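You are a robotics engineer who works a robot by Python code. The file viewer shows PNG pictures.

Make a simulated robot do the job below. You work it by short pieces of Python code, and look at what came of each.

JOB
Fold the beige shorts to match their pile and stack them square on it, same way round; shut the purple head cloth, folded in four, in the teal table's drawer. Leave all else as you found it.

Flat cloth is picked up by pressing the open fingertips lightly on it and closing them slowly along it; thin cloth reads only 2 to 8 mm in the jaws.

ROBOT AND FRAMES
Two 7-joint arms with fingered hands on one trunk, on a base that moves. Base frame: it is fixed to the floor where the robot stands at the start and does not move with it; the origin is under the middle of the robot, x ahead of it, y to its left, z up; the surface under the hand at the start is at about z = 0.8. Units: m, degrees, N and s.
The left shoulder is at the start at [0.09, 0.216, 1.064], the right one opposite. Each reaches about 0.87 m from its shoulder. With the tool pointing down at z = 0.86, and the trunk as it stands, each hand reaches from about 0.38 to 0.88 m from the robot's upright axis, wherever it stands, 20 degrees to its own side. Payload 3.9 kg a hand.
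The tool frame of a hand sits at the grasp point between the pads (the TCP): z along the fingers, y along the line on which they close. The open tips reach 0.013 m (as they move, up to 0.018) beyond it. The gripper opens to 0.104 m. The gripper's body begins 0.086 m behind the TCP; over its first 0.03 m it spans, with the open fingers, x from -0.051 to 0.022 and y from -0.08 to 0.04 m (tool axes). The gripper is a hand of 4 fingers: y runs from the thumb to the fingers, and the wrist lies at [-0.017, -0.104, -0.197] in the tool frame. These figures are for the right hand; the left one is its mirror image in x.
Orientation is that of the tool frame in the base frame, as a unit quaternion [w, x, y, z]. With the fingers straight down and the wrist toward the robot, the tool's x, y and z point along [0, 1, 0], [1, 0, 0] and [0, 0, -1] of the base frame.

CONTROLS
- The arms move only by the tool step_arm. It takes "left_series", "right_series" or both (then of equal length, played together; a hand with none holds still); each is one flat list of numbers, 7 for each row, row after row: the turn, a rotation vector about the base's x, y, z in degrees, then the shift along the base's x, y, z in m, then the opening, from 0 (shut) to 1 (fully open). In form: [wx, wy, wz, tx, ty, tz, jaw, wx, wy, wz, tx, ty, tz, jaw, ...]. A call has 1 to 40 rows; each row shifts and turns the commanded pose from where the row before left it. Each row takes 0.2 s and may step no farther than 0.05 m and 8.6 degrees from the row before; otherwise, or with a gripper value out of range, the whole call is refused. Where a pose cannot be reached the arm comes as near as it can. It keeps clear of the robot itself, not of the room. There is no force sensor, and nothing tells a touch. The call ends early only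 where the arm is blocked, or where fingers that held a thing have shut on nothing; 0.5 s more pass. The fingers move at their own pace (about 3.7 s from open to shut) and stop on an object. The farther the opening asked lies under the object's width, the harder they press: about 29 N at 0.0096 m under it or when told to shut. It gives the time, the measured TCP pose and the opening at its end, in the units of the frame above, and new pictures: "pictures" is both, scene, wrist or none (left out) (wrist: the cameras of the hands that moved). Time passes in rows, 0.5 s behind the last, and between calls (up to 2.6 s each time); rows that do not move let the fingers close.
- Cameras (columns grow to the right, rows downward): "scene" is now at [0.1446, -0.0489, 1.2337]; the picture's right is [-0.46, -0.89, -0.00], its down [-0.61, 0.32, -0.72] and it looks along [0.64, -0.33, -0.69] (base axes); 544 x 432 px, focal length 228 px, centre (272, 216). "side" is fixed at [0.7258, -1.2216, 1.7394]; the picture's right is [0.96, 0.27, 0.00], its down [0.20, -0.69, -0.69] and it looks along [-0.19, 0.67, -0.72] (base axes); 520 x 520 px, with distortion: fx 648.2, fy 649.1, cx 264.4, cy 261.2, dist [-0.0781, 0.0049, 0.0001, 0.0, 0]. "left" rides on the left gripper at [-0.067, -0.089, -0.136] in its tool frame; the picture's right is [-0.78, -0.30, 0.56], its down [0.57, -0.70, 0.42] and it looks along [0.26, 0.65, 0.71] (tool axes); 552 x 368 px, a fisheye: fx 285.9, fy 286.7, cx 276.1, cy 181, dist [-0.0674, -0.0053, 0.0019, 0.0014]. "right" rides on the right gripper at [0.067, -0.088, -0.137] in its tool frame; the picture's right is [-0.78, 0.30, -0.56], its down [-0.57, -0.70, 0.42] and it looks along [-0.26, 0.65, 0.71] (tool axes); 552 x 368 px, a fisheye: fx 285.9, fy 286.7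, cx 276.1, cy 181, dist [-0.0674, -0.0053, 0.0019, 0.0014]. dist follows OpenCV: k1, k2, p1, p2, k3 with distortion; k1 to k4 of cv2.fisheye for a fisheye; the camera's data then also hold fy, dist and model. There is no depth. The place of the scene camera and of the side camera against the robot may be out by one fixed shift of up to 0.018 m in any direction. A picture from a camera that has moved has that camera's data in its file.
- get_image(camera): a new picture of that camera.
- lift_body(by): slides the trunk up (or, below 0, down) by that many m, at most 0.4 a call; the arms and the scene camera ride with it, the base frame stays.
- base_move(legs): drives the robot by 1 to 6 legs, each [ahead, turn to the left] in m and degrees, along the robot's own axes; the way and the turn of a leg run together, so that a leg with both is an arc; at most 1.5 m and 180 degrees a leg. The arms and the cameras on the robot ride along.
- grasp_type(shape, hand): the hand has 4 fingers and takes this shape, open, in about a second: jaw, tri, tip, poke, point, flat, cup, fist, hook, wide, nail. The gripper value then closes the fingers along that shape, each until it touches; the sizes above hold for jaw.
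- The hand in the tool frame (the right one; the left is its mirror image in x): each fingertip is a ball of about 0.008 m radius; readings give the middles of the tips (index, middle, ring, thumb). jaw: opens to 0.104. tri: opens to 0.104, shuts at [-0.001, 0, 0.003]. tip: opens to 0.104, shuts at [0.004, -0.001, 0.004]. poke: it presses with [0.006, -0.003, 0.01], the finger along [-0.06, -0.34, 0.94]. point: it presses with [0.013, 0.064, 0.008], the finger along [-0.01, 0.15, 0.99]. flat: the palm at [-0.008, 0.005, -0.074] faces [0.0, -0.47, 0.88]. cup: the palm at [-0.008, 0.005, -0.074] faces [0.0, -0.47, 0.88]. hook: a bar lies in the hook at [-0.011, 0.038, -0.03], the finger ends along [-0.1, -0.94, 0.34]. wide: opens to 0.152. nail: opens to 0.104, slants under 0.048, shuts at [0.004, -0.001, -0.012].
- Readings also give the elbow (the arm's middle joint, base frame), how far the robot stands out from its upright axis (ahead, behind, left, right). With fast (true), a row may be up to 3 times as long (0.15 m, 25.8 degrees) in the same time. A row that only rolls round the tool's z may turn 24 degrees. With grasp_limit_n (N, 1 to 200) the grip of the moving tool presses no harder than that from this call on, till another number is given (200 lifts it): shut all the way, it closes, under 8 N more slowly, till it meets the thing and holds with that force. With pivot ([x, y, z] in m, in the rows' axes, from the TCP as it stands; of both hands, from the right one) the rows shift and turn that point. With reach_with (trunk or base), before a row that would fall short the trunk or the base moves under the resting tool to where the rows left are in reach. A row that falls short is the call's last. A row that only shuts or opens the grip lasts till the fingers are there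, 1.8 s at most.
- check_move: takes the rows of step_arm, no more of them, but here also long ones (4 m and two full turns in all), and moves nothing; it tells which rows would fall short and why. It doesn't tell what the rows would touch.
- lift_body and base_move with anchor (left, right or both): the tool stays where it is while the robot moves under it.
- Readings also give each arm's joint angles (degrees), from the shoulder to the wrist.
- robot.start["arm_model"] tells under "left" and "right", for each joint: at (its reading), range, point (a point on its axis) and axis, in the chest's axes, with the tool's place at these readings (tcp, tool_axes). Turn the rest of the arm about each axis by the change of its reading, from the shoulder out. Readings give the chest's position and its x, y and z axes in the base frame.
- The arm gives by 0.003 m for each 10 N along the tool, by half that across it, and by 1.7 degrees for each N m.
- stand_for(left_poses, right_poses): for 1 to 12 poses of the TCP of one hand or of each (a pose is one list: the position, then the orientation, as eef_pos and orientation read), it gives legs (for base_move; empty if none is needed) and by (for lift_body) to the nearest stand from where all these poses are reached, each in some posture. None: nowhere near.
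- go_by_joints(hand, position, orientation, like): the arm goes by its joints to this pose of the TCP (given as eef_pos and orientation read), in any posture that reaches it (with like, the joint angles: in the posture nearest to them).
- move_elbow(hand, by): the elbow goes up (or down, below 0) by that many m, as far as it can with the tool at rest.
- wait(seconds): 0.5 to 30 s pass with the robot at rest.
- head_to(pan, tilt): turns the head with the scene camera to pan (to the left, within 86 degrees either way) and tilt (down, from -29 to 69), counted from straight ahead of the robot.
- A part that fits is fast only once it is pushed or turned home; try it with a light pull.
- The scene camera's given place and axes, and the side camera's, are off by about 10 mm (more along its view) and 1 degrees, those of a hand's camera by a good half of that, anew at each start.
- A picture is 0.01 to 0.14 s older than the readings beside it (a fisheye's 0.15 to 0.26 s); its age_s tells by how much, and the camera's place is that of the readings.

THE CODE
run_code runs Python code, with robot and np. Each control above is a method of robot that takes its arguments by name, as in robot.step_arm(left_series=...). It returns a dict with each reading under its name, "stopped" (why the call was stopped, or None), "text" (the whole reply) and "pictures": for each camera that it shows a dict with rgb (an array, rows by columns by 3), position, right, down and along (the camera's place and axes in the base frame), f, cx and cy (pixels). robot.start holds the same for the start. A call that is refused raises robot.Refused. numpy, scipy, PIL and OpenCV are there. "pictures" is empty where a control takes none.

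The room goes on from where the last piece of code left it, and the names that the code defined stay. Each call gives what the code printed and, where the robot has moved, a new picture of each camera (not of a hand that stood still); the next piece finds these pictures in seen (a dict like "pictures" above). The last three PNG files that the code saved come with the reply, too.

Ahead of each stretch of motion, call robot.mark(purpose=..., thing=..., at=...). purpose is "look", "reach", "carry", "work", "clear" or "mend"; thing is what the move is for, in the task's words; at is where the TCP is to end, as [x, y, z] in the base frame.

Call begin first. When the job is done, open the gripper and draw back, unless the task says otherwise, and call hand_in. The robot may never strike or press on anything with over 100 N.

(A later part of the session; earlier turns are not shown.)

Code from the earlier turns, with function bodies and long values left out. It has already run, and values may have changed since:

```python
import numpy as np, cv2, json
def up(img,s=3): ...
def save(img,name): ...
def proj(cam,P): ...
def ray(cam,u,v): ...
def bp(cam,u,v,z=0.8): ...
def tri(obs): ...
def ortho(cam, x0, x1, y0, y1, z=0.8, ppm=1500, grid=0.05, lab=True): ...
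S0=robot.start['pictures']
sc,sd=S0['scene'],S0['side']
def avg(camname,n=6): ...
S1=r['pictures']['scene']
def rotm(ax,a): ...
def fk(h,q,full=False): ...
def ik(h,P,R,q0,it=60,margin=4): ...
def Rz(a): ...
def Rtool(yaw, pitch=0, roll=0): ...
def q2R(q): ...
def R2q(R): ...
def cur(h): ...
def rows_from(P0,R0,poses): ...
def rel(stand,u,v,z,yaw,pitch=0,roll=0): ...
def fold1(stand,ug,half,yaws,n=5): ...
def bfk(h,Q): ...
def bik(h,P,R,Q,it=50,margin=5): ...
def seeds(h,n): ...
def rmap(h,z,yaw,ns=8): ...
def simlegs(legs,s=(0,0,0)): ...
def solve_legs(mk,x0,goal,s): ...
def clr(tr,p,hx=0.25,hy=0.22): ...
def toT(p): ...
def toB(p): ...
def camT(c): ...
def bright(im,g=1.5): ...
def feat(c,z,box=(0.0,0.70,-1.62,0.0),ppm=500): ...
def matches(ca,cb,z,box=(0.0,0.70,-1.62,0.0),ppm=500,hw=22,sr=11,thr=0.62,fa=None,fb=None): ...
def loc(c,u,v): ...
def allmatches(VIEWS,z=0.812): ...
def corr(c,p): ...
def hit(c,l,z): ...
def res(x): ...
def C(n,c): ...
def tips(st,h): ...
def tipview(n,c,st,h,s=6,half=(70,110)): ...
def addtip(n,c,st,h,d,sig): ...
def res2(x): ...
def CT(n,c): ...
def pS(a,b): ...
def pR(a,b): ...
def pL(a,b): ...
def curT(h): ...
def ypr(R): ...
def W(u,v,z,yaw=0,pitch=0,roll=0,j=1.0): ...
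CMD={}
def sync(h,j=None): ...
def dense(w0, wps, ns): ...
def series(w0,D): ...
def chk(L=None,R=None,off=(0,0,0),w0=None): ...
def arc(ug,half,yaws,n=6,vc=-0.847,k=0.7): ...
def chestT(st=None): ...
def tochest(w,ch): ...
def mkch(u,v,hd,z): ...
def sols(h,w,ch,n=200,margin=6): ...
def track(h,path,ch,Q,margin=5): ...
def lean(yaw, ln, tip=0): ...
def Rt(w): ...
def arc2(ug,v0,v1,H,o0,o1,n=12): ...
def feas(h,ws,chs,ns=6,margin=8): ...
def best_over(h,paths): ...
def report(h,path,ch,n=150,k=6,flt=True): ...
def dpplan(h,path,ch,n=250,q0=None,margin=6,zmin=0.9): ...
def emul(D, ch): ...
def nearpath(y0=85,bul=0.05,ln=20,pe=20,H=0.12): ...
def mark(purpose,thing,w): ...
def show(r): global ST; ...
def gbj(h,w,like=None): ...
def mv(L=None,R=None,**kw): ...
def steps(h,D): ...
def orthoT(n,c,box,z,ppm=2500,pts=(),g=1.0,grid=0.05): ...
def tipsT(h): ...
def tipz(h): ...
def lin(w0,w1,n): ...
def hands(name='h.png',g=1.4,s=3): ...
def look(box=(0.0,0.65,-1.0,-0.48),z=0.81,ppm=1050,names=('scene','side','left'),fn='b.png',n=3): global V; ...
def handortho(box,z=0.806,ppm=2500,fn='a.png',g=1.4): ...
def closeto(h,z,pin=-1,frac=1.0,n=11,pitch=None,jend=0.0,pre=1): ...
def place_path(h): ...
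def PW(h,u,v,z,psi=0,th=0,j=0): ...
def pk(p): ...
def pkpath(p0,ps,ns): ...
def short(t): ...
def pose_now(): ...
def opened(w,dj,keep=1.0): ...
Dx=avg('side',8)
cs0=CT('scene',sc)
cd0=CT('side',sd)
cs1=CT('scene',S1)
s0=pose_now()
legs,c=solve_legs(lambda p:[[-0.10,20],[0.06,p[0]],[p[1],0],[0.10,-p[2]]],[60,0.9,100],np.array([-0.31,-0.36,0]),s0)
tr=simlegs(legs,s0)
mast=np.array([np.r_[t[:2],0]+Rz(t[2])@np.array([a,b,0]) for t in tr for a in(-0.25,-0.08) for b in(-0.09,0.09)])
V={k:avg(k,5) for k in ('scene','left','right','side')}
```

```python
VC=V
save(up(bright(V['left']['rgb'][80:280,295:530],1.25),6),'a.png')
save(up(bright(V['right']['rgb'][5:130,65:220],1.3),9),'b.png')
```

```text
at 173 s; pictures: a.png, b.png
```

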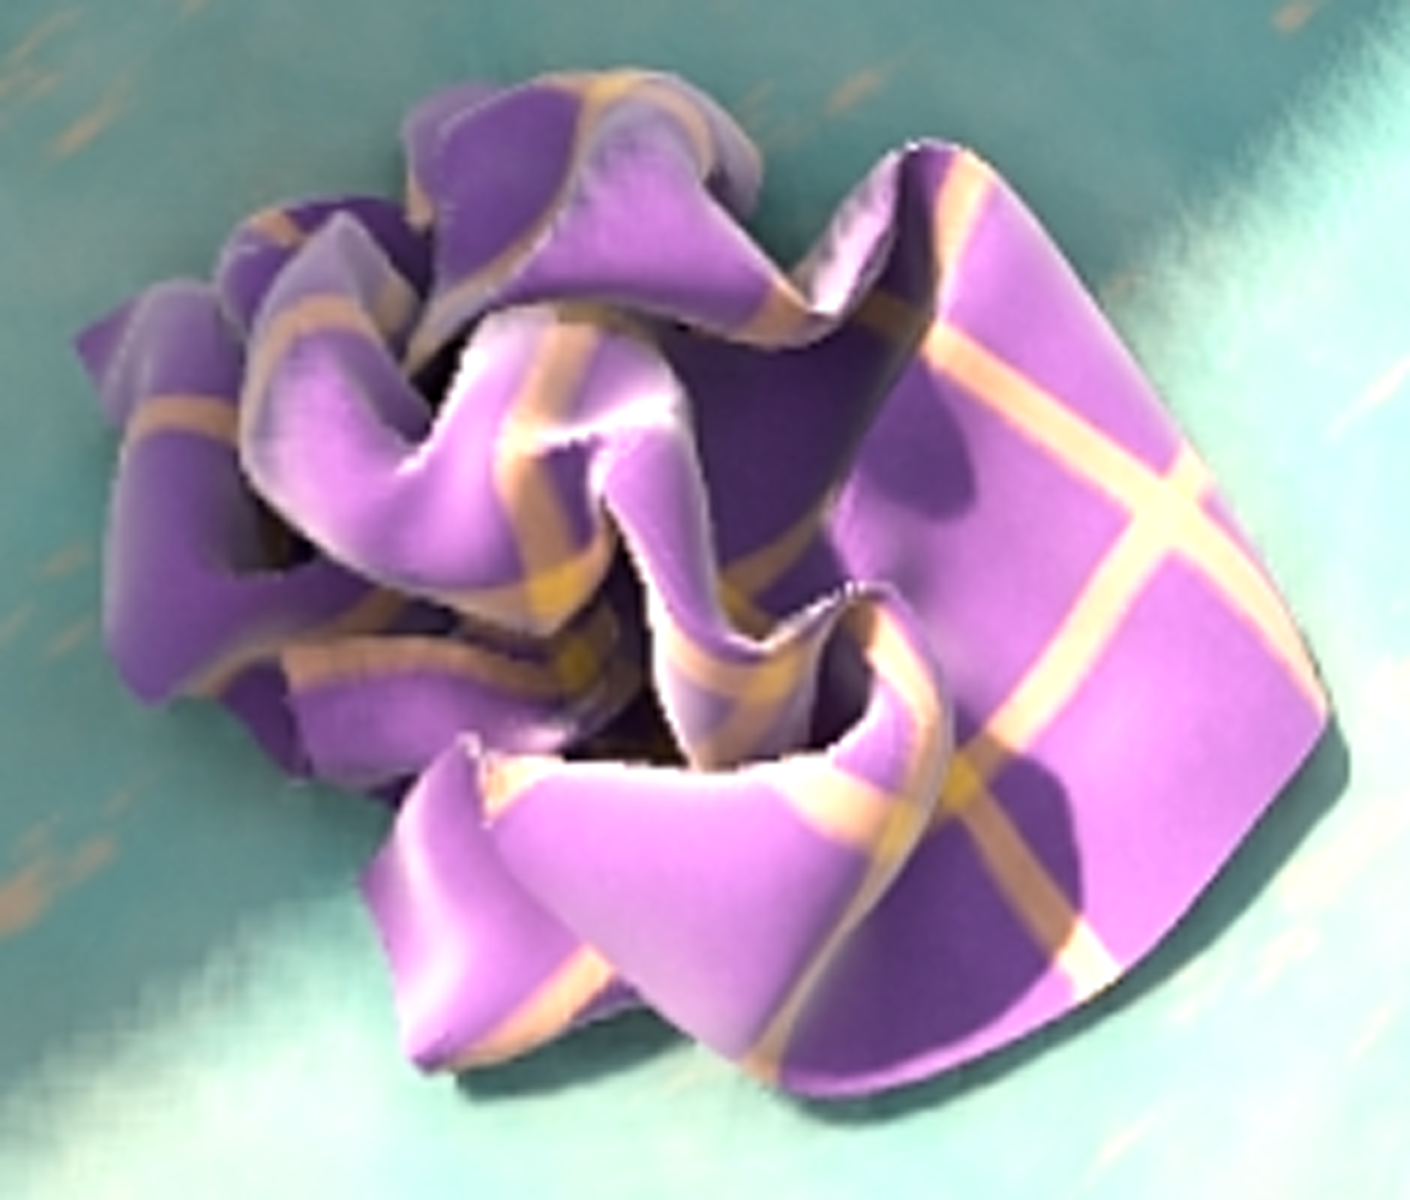

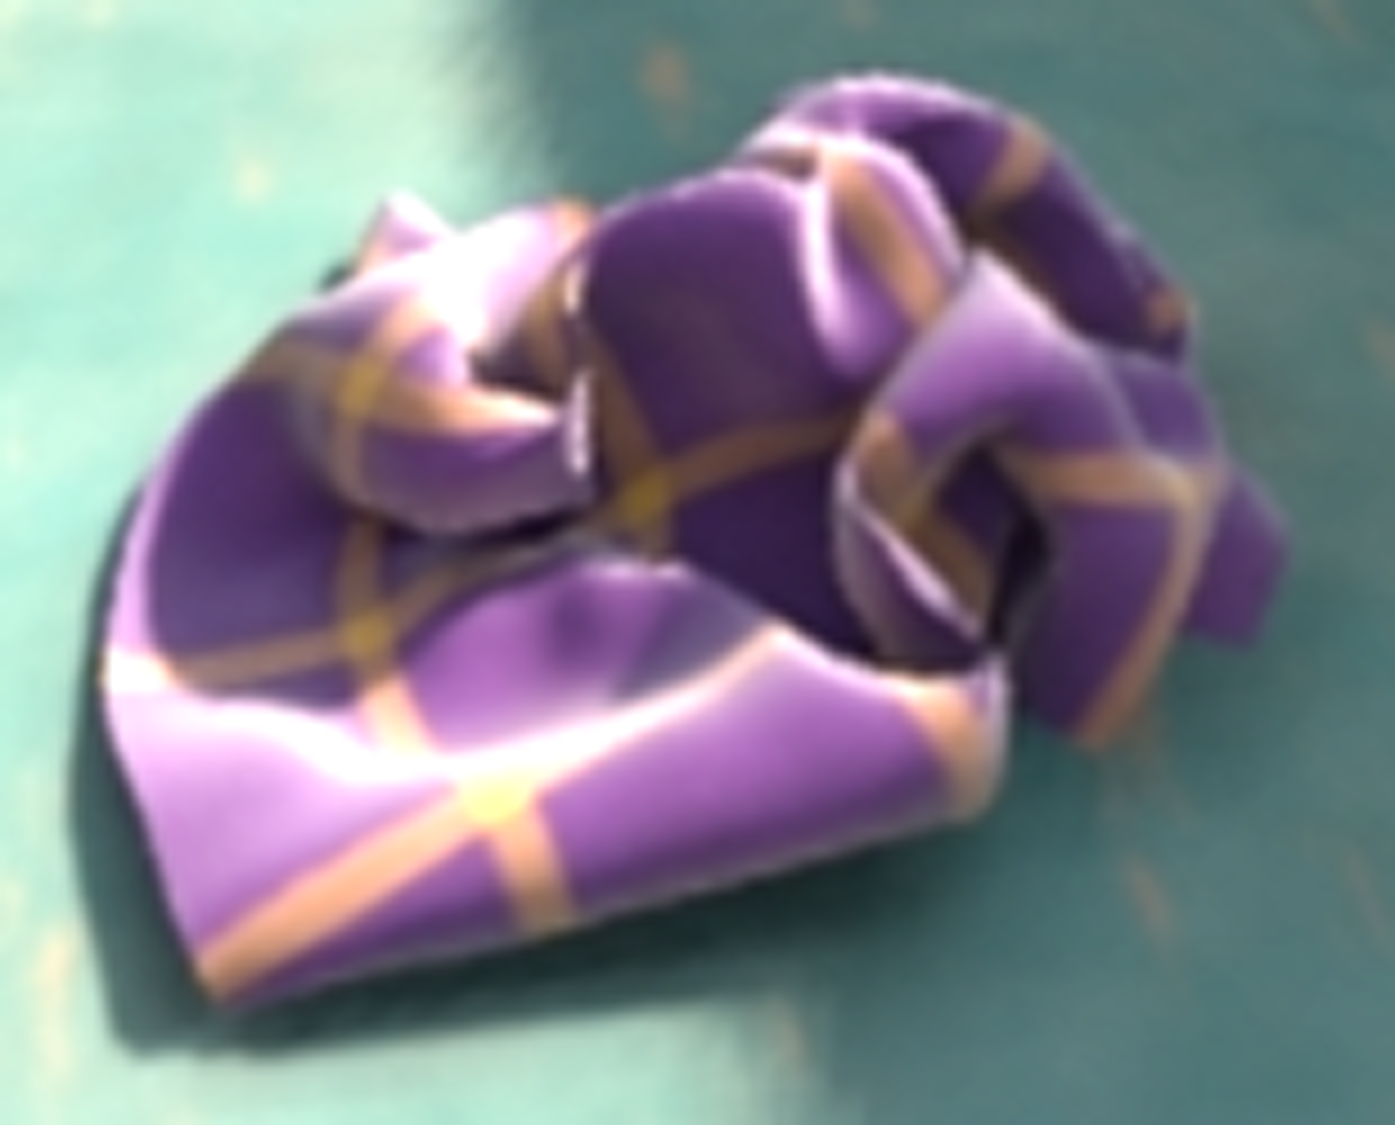

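```python
cL1,cR1,cS1=[CT(k,VC[k]) for k in('left','right','scene')]; cL0=CT('left',S0['left']); cR0=CT('right',S0['right'])
pL=lambda a,b:(cL1,295+(a+.5)/6-.5,80+(b+.5)/6-.5); pL0=lambda a,b:(cL0,335+(a+.5)/5-.5,125+(b+.5)/5-.5)
pR=lambda a,b:(cR1,65+(a+.5)/9-.5,5+(b+.5)/9-.5); pD=lambda a,b:(cd0,245+(a+.5)/10-.5,155+(b+.5)/10-.5); pS=lambda a,b:(cS1,160+(a+.5)/8-.5,160+(b+.5)/8-.5)
print('A',tri([pL(76,340),pL0(87,438),pD(1382,350)]))
print('A side2',tri([pL(112,420),pL0(170,548)]))
print('C',tri([pR(1252,643),pD(1262,738)]),'C2',tri([pR(1288,550),pD(1338,625)]),'C3',tri([pR(1180,630),pD(1110,700)]))
print('stripe end near C',tri([pR(1095,745),pD(1022,785)]),'cross near C',tri([pR(1200,490),pD(1110,548),pL(610,85),pL0(648,112)]))
print('D fold tip',tri([pL(1327,712),pR(215,995),pS(1055,895),pD(145,778)]))
print('B tip',tri([pL(425,1073),pL0(508,1160),pS(460,710),pR(395,197)]),'B2',tri([pL(360,880),pL0(441,985)]),'stripe4',tri([pL(487,800),pL0(600,915)]))
print('crosses',tri([pL(1165,515),pR(490,800),pS(1015,728)]),tri([pL(955,778),pR(365,640),pS(818,778)]),tri([pL(1100,985),pS(812,912),pR(110,675)]))
save(np.hstack([ortho(c,0.28,0.46,-0.39,-0.15,z=0.806,ppm=2200,grid=0.02) for c in (cL0,cd0,cR1)]),'c.png')
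```

```text
A (array([ 0.389, -0.198,  0.798]), [0.0002, 0.0003, 0.0002])
A side2 (array([ 0.334, -0.2  ,  0.844]), [0.0003, 0.0003])
C (array([ 0.364, -0.332,  0.8  ]), [0.0008, 0.0008]) C2 (array([ 0.378, -0.311,  0.811]), [0.0023, 0.0023]) C3 (array([ 0.331, -0.349,  0.822]), [0.0016, 0.0016])
stripe end near C (array([ 0.314, -0.361,  0.806]), [0.0003, 0.0003]) cross near C (array([ 0.327, -0.332,  0.848]), [0.0026, 0.0005, 0.0017, 0.0006])
D fold tip (array([ 0.131, -0.388,  0.809]), [0.0028, 0.0009, 0.0013, 0.0011])
B tip (array([ 0.189, -0.183,  0.816]), [0.0028, 0.0008, 0.001, 0.0025]) B2 (array([ 0.231, -0.189,  0.803]), [0.0005, 0.0005]) stripe4 (array([ 0.221, -0.222,  0.837]), [0.0003, 0.0003])
crosses (array([ 0.183, -0.373,  0.828]), [0.0008, 0.0004, 0.001]) (array([ 0.174, -0.308,  0.803]), [0.001, 0.0007, 0.0013]) (array([ 0.12 , -0.311,  0.81 ]), [0.0018, 0.0018, 0.0007])
at 173 s; pictures: c.png
```

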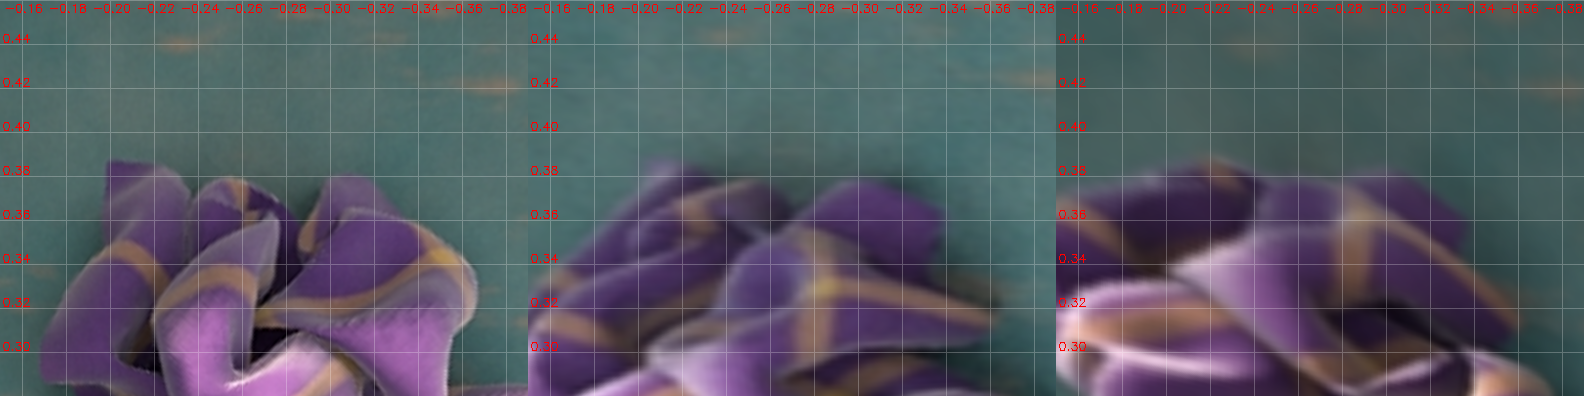

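```python
mark('reach','purple head cloth, far-left corner',W(0.39,-0.206,0.81))
DL=dense(CMD['left'],[W(0.36,-0.2,0.92,15,-5,0,0.45),W(0.39,-0.206,0.85,20,-2,0,0.42),W(0.39,-0.206,0.822,20,-1,0,0.42)],[7,4,3])
c=chk(L=DL); print(short(c))
if c.startswith('every'):
    r=mv(DL,None,pictures='both'); print(tipz('left'))
    Lc=avg('left',2); save(up(bright(Lc['rgb'][100:368,150:420],1.5),4),'a.png')
    Rc=avg('right',2); save(up(bright(Rc['rgb'][0:130,110:270],1.4),7),'b.png')
```

```text
every row is in reach
t 177.0 stopped None chestT [-0.309 -0.359  1.157] hd -0.1
left [0.3907, -0.206, 0.8214] [20.2 -1.3 -0.3] open 0.0443 q [72.3, 46.3, -90.2, 84.5, 45.8, -61.1, 92.3] el [ 0.035 -0.007  1.127]
right [0.1747, -0.6479, 1.0218] [34.9  0.  -0.1] open 0.0619 q [40.7, 116.0, -37.5, 133.5, 110.0, -40.5, 1.6] el [-0.226 -0.846  1.28 ]
[0.8086, 0.8084, 0.8129, 0.811]
at 177 s; pictures: scene, left, side, a.png, b.png
```

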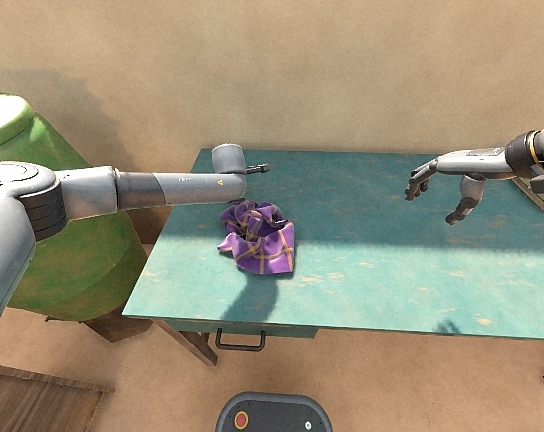

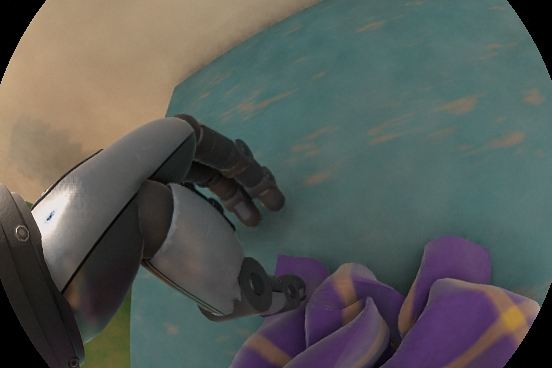

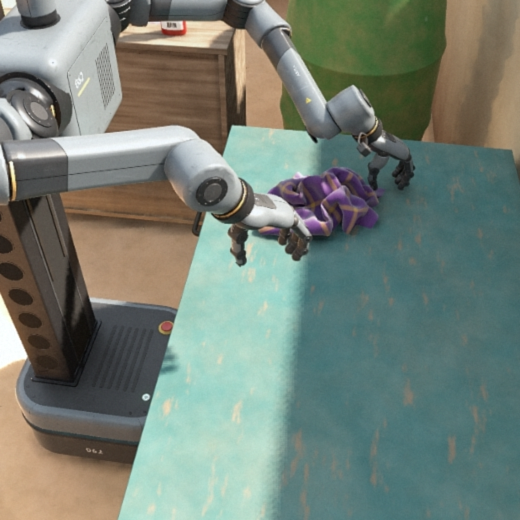

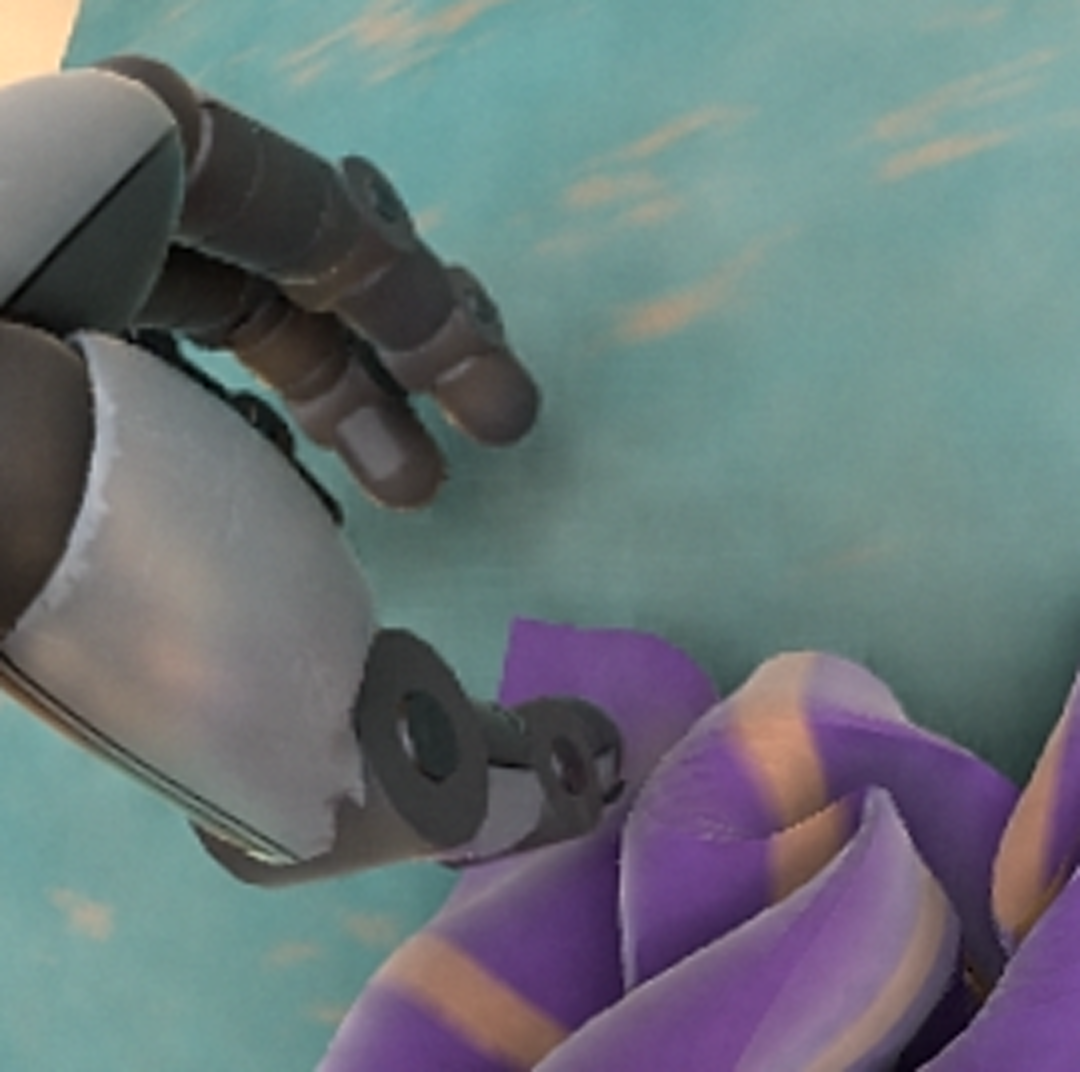

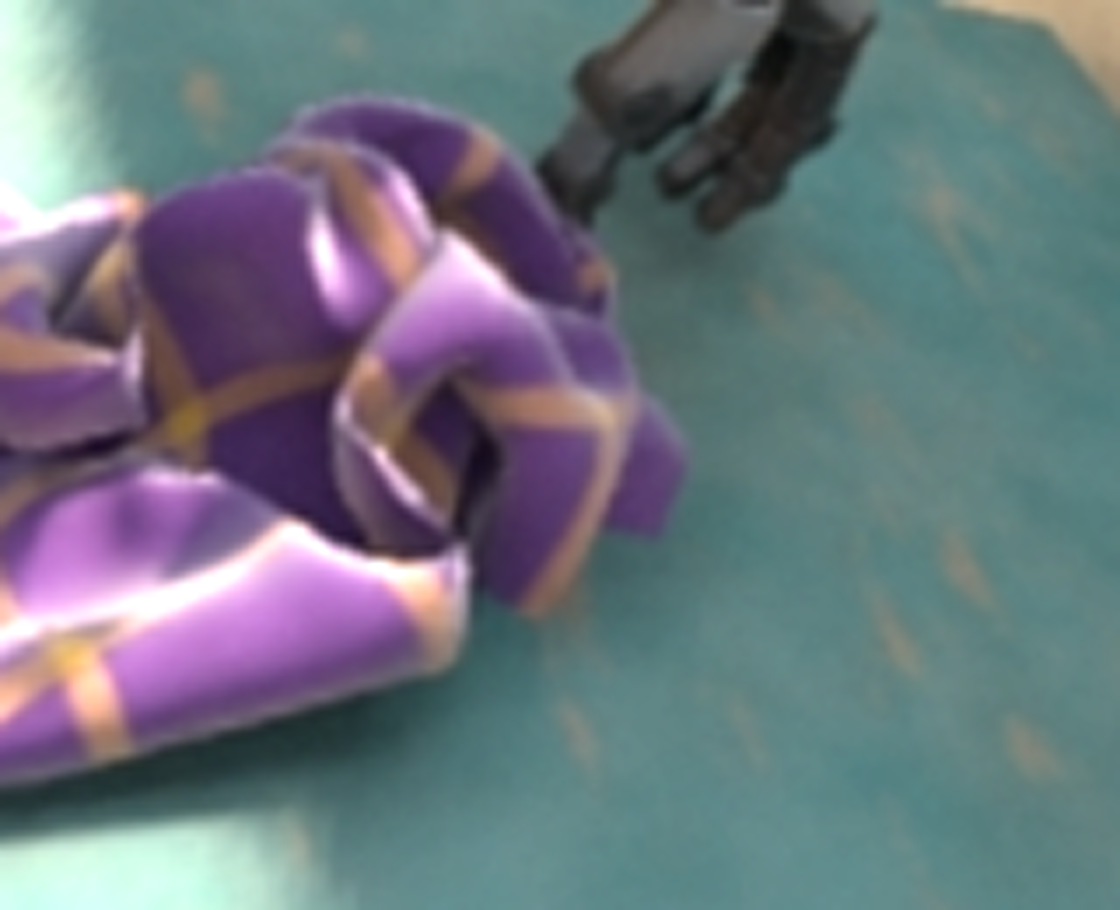

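```python
look(box=(0.05,0.5,-0.5,-0.05),z=0.81,ppm=1300,names=('scene','side','left'))
save(np.hstack([up(V['scene']['rgb'],2)]),'a.png')
save(np.hstack([up(V['side']['rgb'],2)]),'c.png')
```

```text
at 177 s; pictures: b.png, a.png, c.png
```

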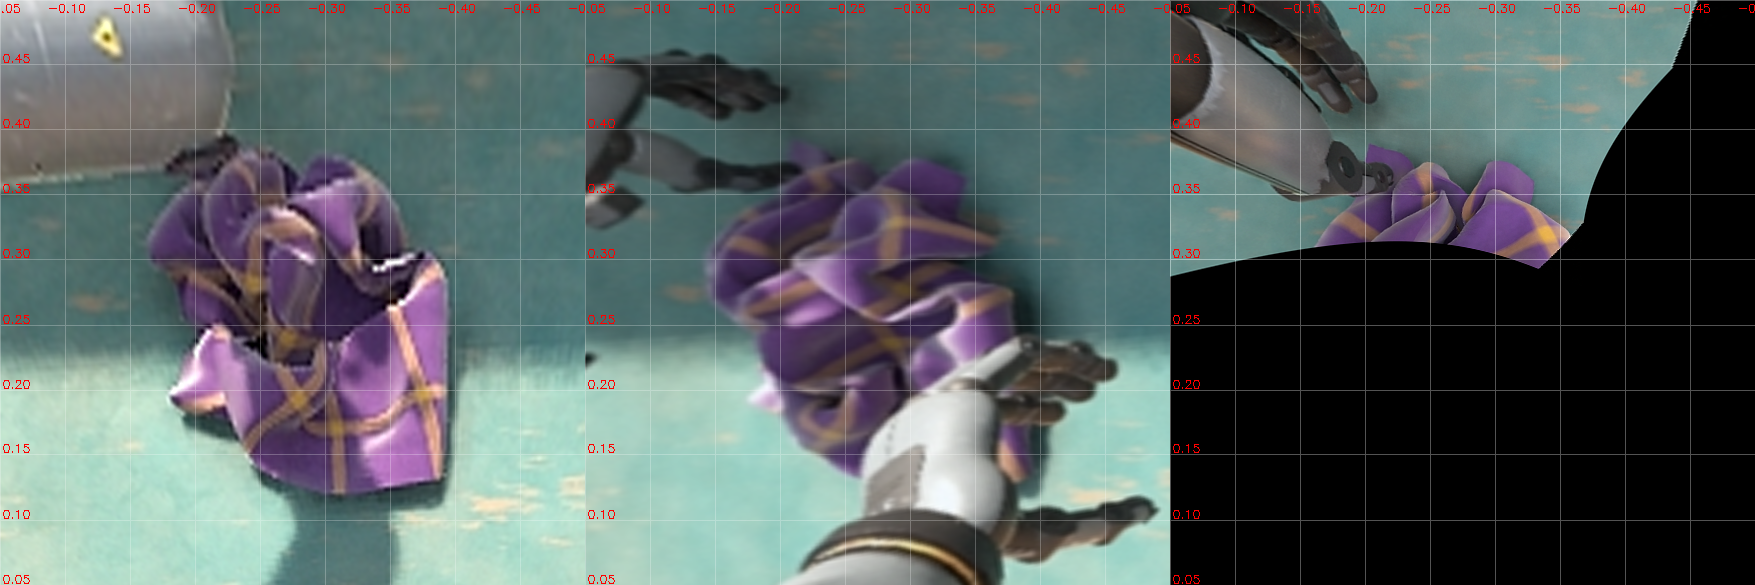

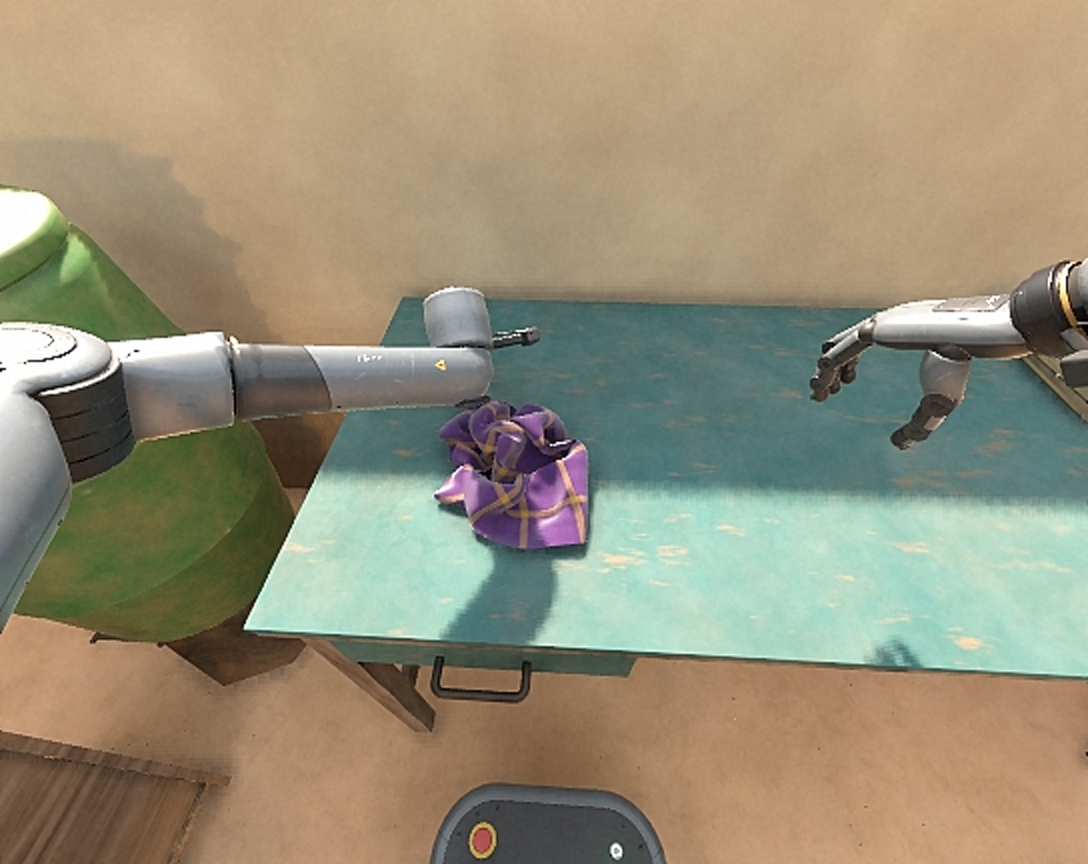

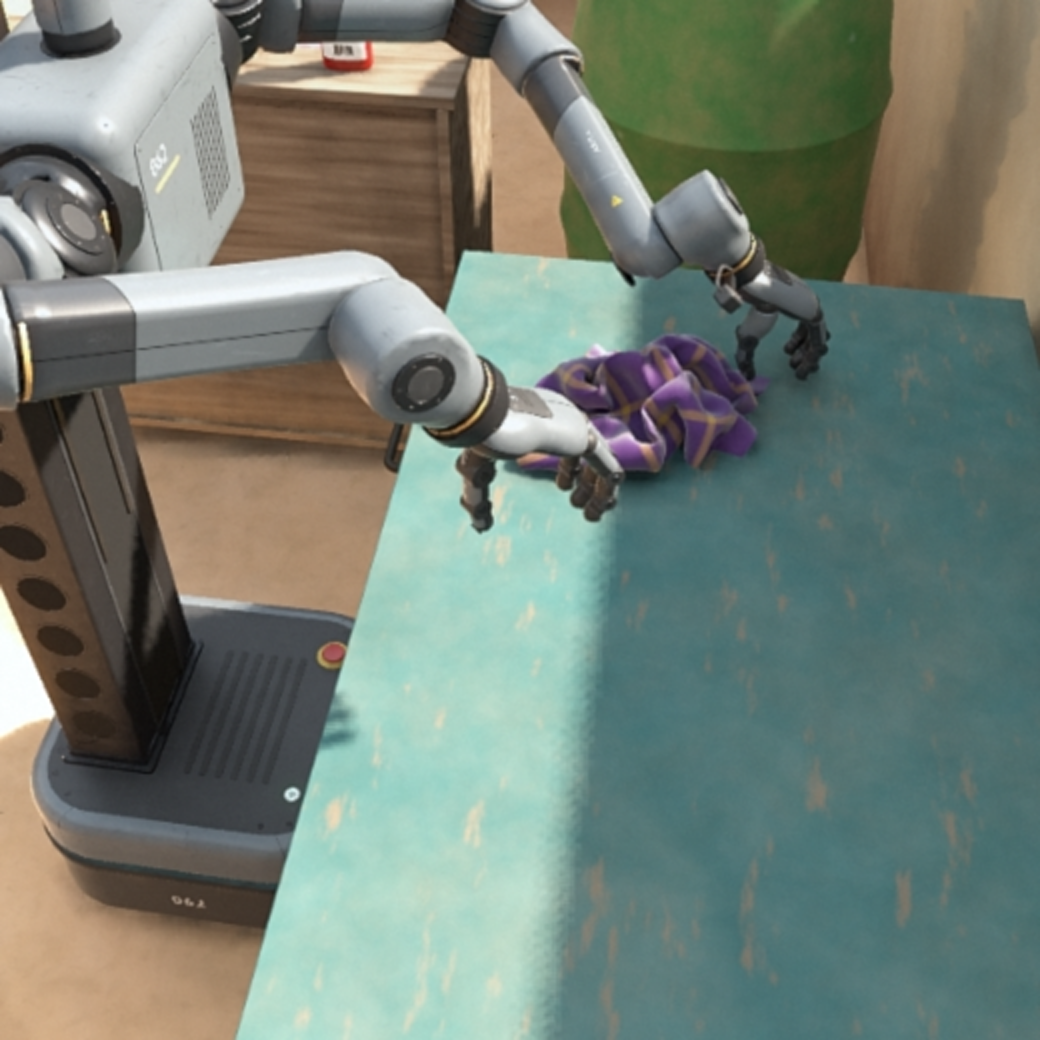

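```python
w=CMD['left'].copy(); w[2]=0.809
mark('reach','purple head cloth, far-left corner',w)
r=mv(lin(CMD['left'],w,3),None,pictures='wrist')
print(tipsT('left'))
Lc=avg('left',3)
save(up(bright(Lc['rgb'][100:368,150:450],1.4),3),'a.png')
```

```text
t 178.1 stopped None chestT [-0.309 -0.359  1.159] hd -0.1
left [0.3913, -0.2051, 0.8102] [20.2 -1.  -0.1] open 0.0445 q [71.7, 45.2, -91.4, 82.8, 44.7, -59.7, 93.4] el [ 0.037 -0.01   1.123]
right [0.1742, -0.6482, 1.0221] [34.9  0.  -0.1] open 0.0619 q [40.4, 115.9, -37.7, 133.6, 109.6, -40.3, 1.8] el [-0.225 -0.846  1.282]
[[ 0.423 -0.203  0.806]
 [ 0.415 -0.184  0.805]
 [ 0.408 -0.165  0.81 ]
 [ 0.363 -0.215  0.808]]
at 178 s; pictures: scene, left, side, a.png
```

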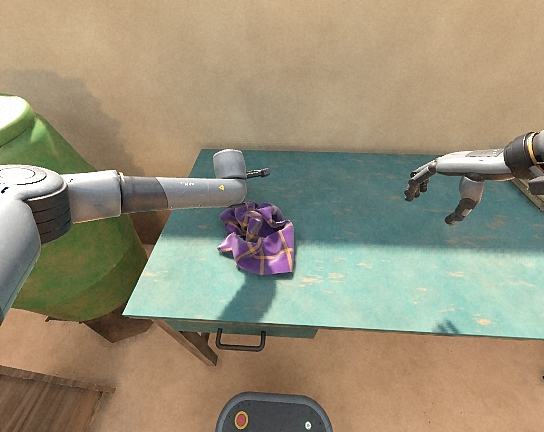

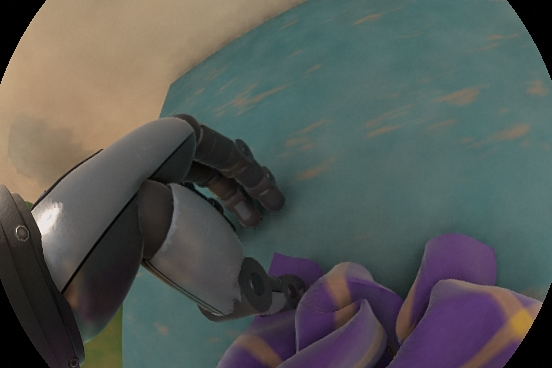

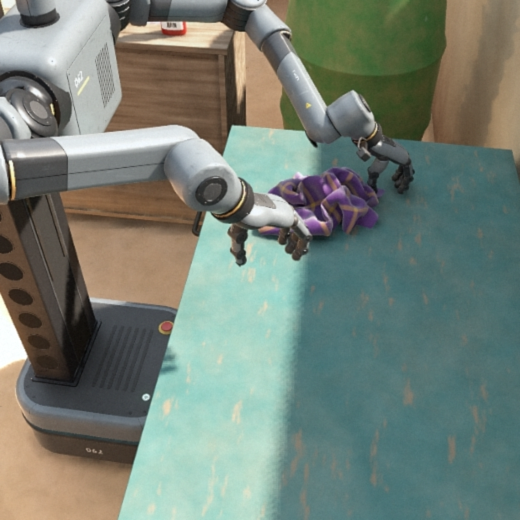

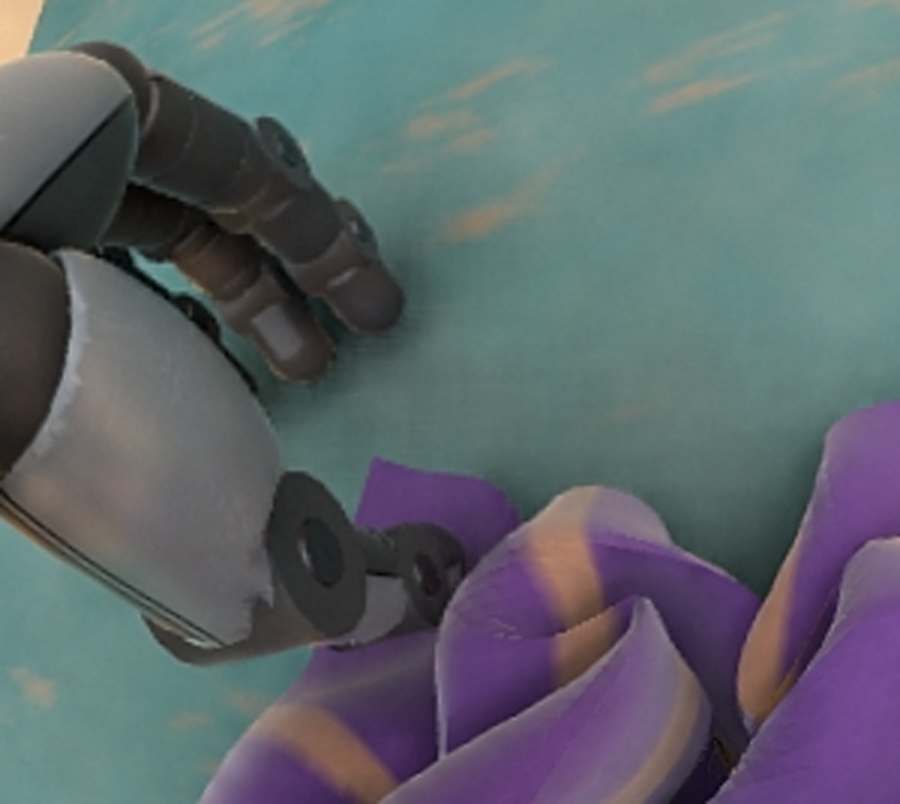

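```python
D=closeto('left',0.808,pin=-1,frac=1.0,n=11)
r=mv(D,None,pictures='wrist')
print(tipsT('left'))
Lc=avg('left',3); Sd=avg('side',3)
save(np.hstack([up(bright(Lc['rgb'][100:368,150:450],1.4),3),up(Sd['rgb'][110:244,300:450],6)]),'a.png')
```

```text
t 181.1 stopped None chestT [-0.309 -0.359  1.159] hd -0.1
left [0.3697, -0.2126, 0.8093] [20.2 -1.1 -0.2] open 0.0009 q [70.7, 47.3, -91.1, 88.6, 42.4, -62.0, 96.4] el [ 0.031 -0.     1.123]
right [0.174, -0.6481, 1.0221] [34.9  0.  -0.1] open 0.0619 q [40.4, 115.9, -37.7, 133.6, 109.6, -40.3, 1.7] el [-0.225 -0.846  1.282]
[[ 0.382 -0.216  0.807]
 [ 0.373 -0.2    0.806]
 [ 0.365 -0.183  0.809]
 [ 0.37  -0.212  0.809]]
at 181 s; pictures: scene, left, side, a.png
```

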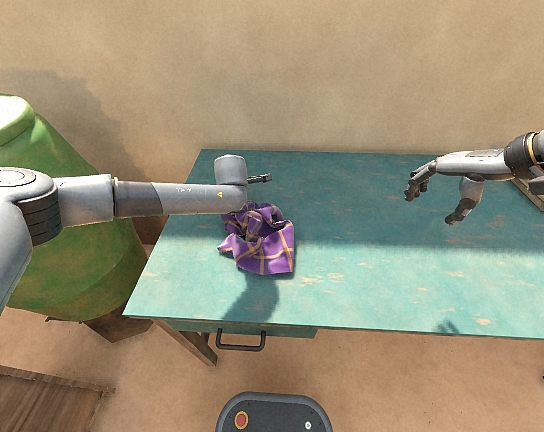

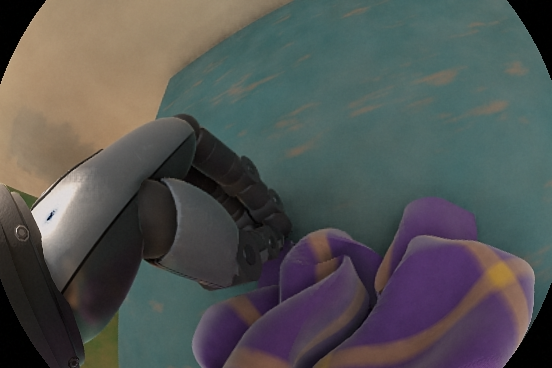

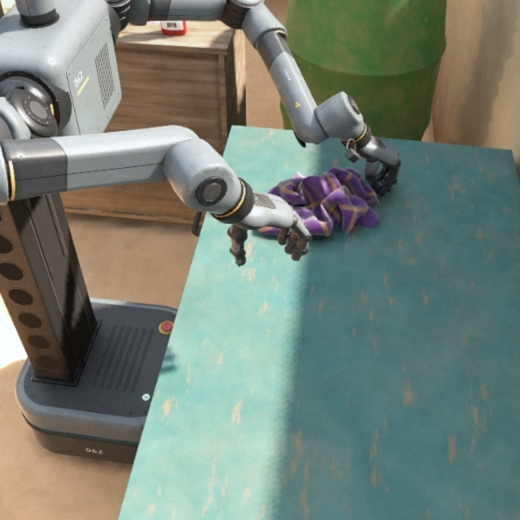

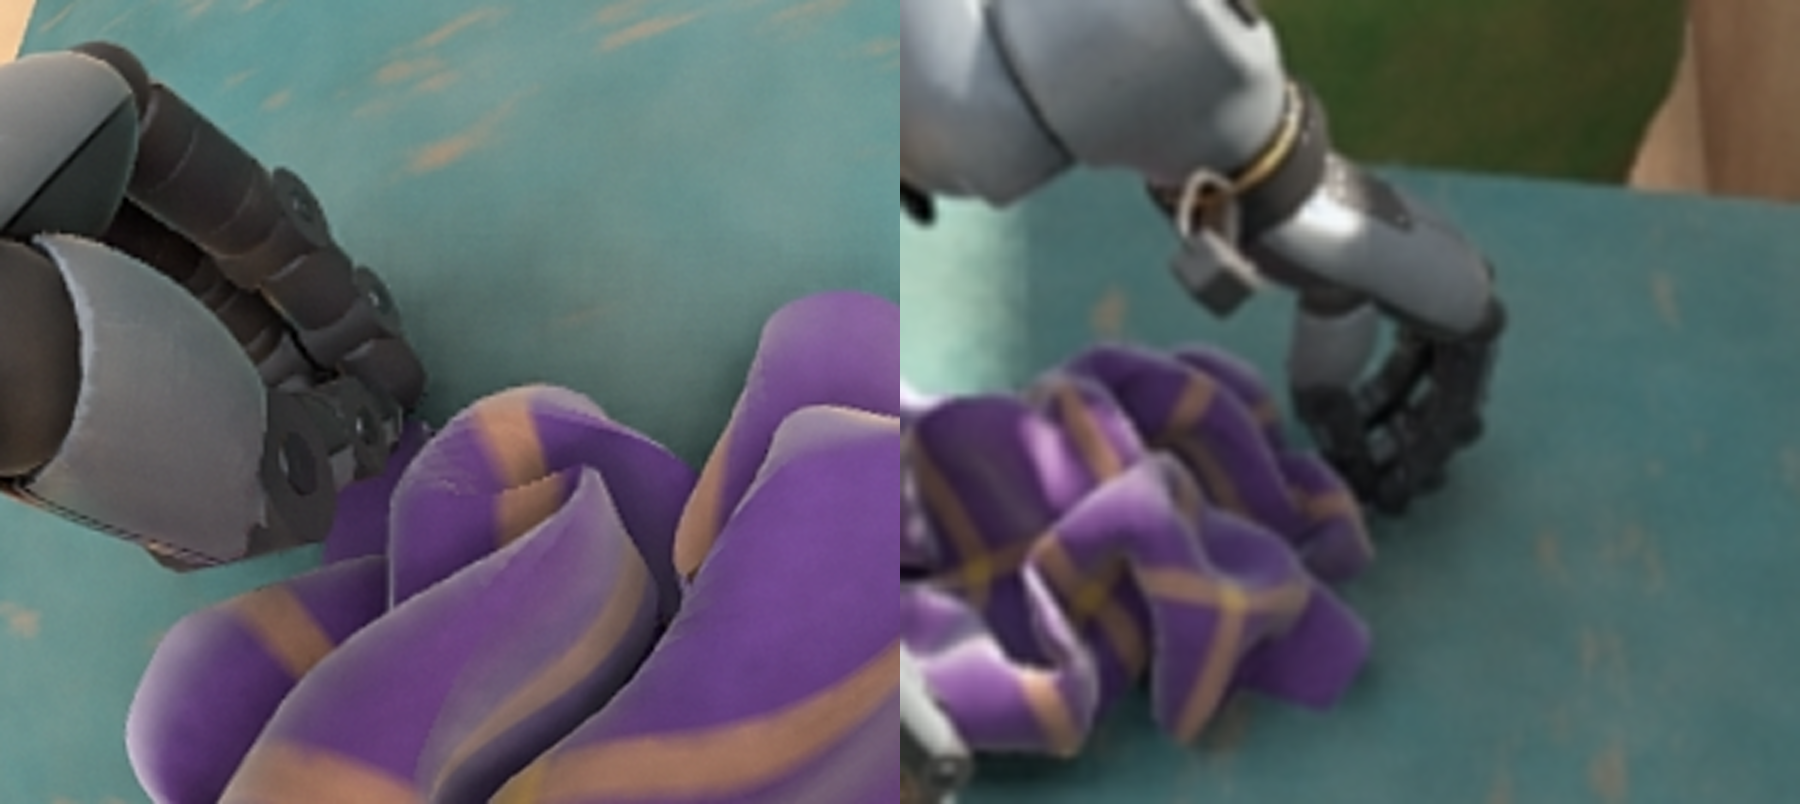

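```python
w0=CMD['left'].copy()
wl=W(0.375,-0.13,0.90,5,0,0,0)
DL=dense(w0,[W(0.372,-0.203,0.835,18,-1,0,0),wl],[4,8])
wr=W(0.36,-0.42,0.93,0,0,0,0.45)
DR=dense(CMD['right'],[wr],[12])
print(steps('left',DL),steps('right',DR)); print(short(chk(DL,DR)))
mark('work','purple head cloth, draw out its far edge',wl)
r=mv(DL,DR,pictures='both')
look(box=(0.05,0.5,-0.5,-0.05),z=0.81,ppm=1300,names=('scene','side','right'))
```

```text
(np.float64(2.3), np.float64(0.016)) (np.float64(2.9), np.float64(0.026))
every row is in reach
t 184.9 stopped None chestT [-0.309 -0.359  1.161] hd -0.1
left [0.3754, -0.13, 0.8994] [5.1 0.  0.2] open 0.0 q [75.1, 66.5, -88.4, 98.5, 52.8, -50.8, 71.8] el [-0.014  0.065  1.183]
right [0.3612, -0.4189, 0.929] [ 0.2 -0.2  0. ] open 0.0465 q [62.9, 41.0, -62.0, 95.1, 40.5, -75.3, 66.4] el [ 0.03  -0.701  1.091]
at 187 s; pictures: scene, right, left, side, b.png
```

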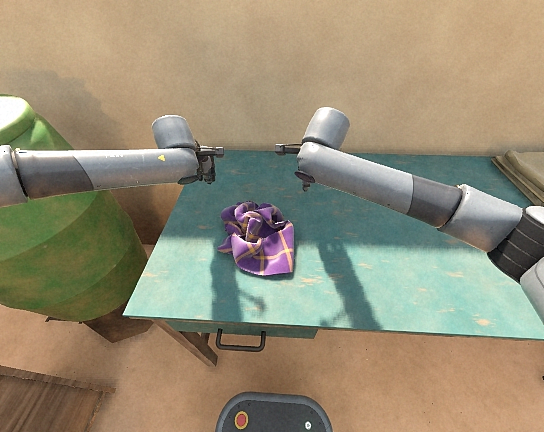

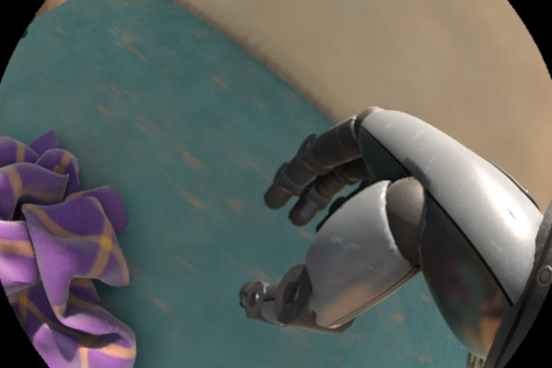

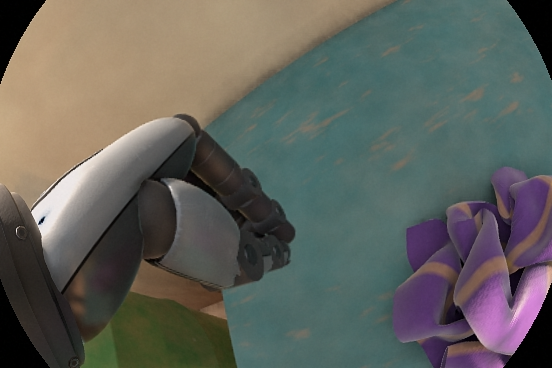

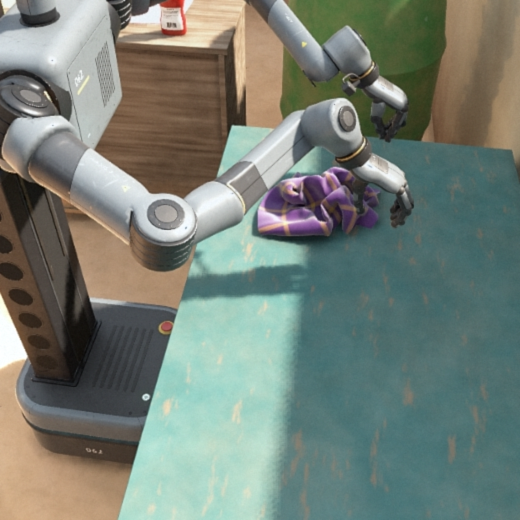

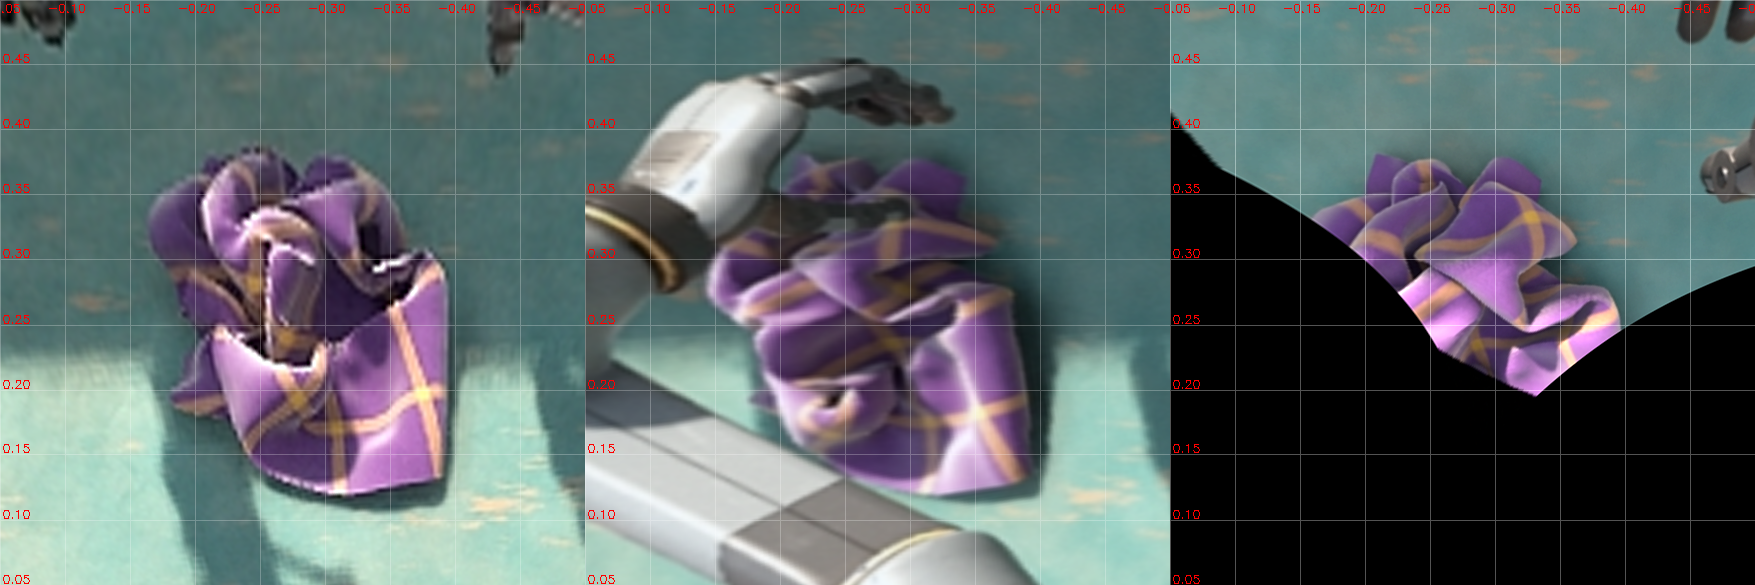

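```python
V={k:avg(k,6) for k in ('scene','side','left','right')}
save(np.hstack([up(bright(V['left']['rgb'][148:368,372:552],1.3),5),up(bright(V['right']['rgb'][108:328,0:180],1.3),5)]),'a.png')
box=(0.25,0.43,-0.39,-0.14)
save(np.hstack([orthoT(k,V[k],box,0.803,ppm=3600,g=1.4) for k in ('left','right')]),'b.png')
```

```text
at 192 s; pictures: a.png, b.png
```

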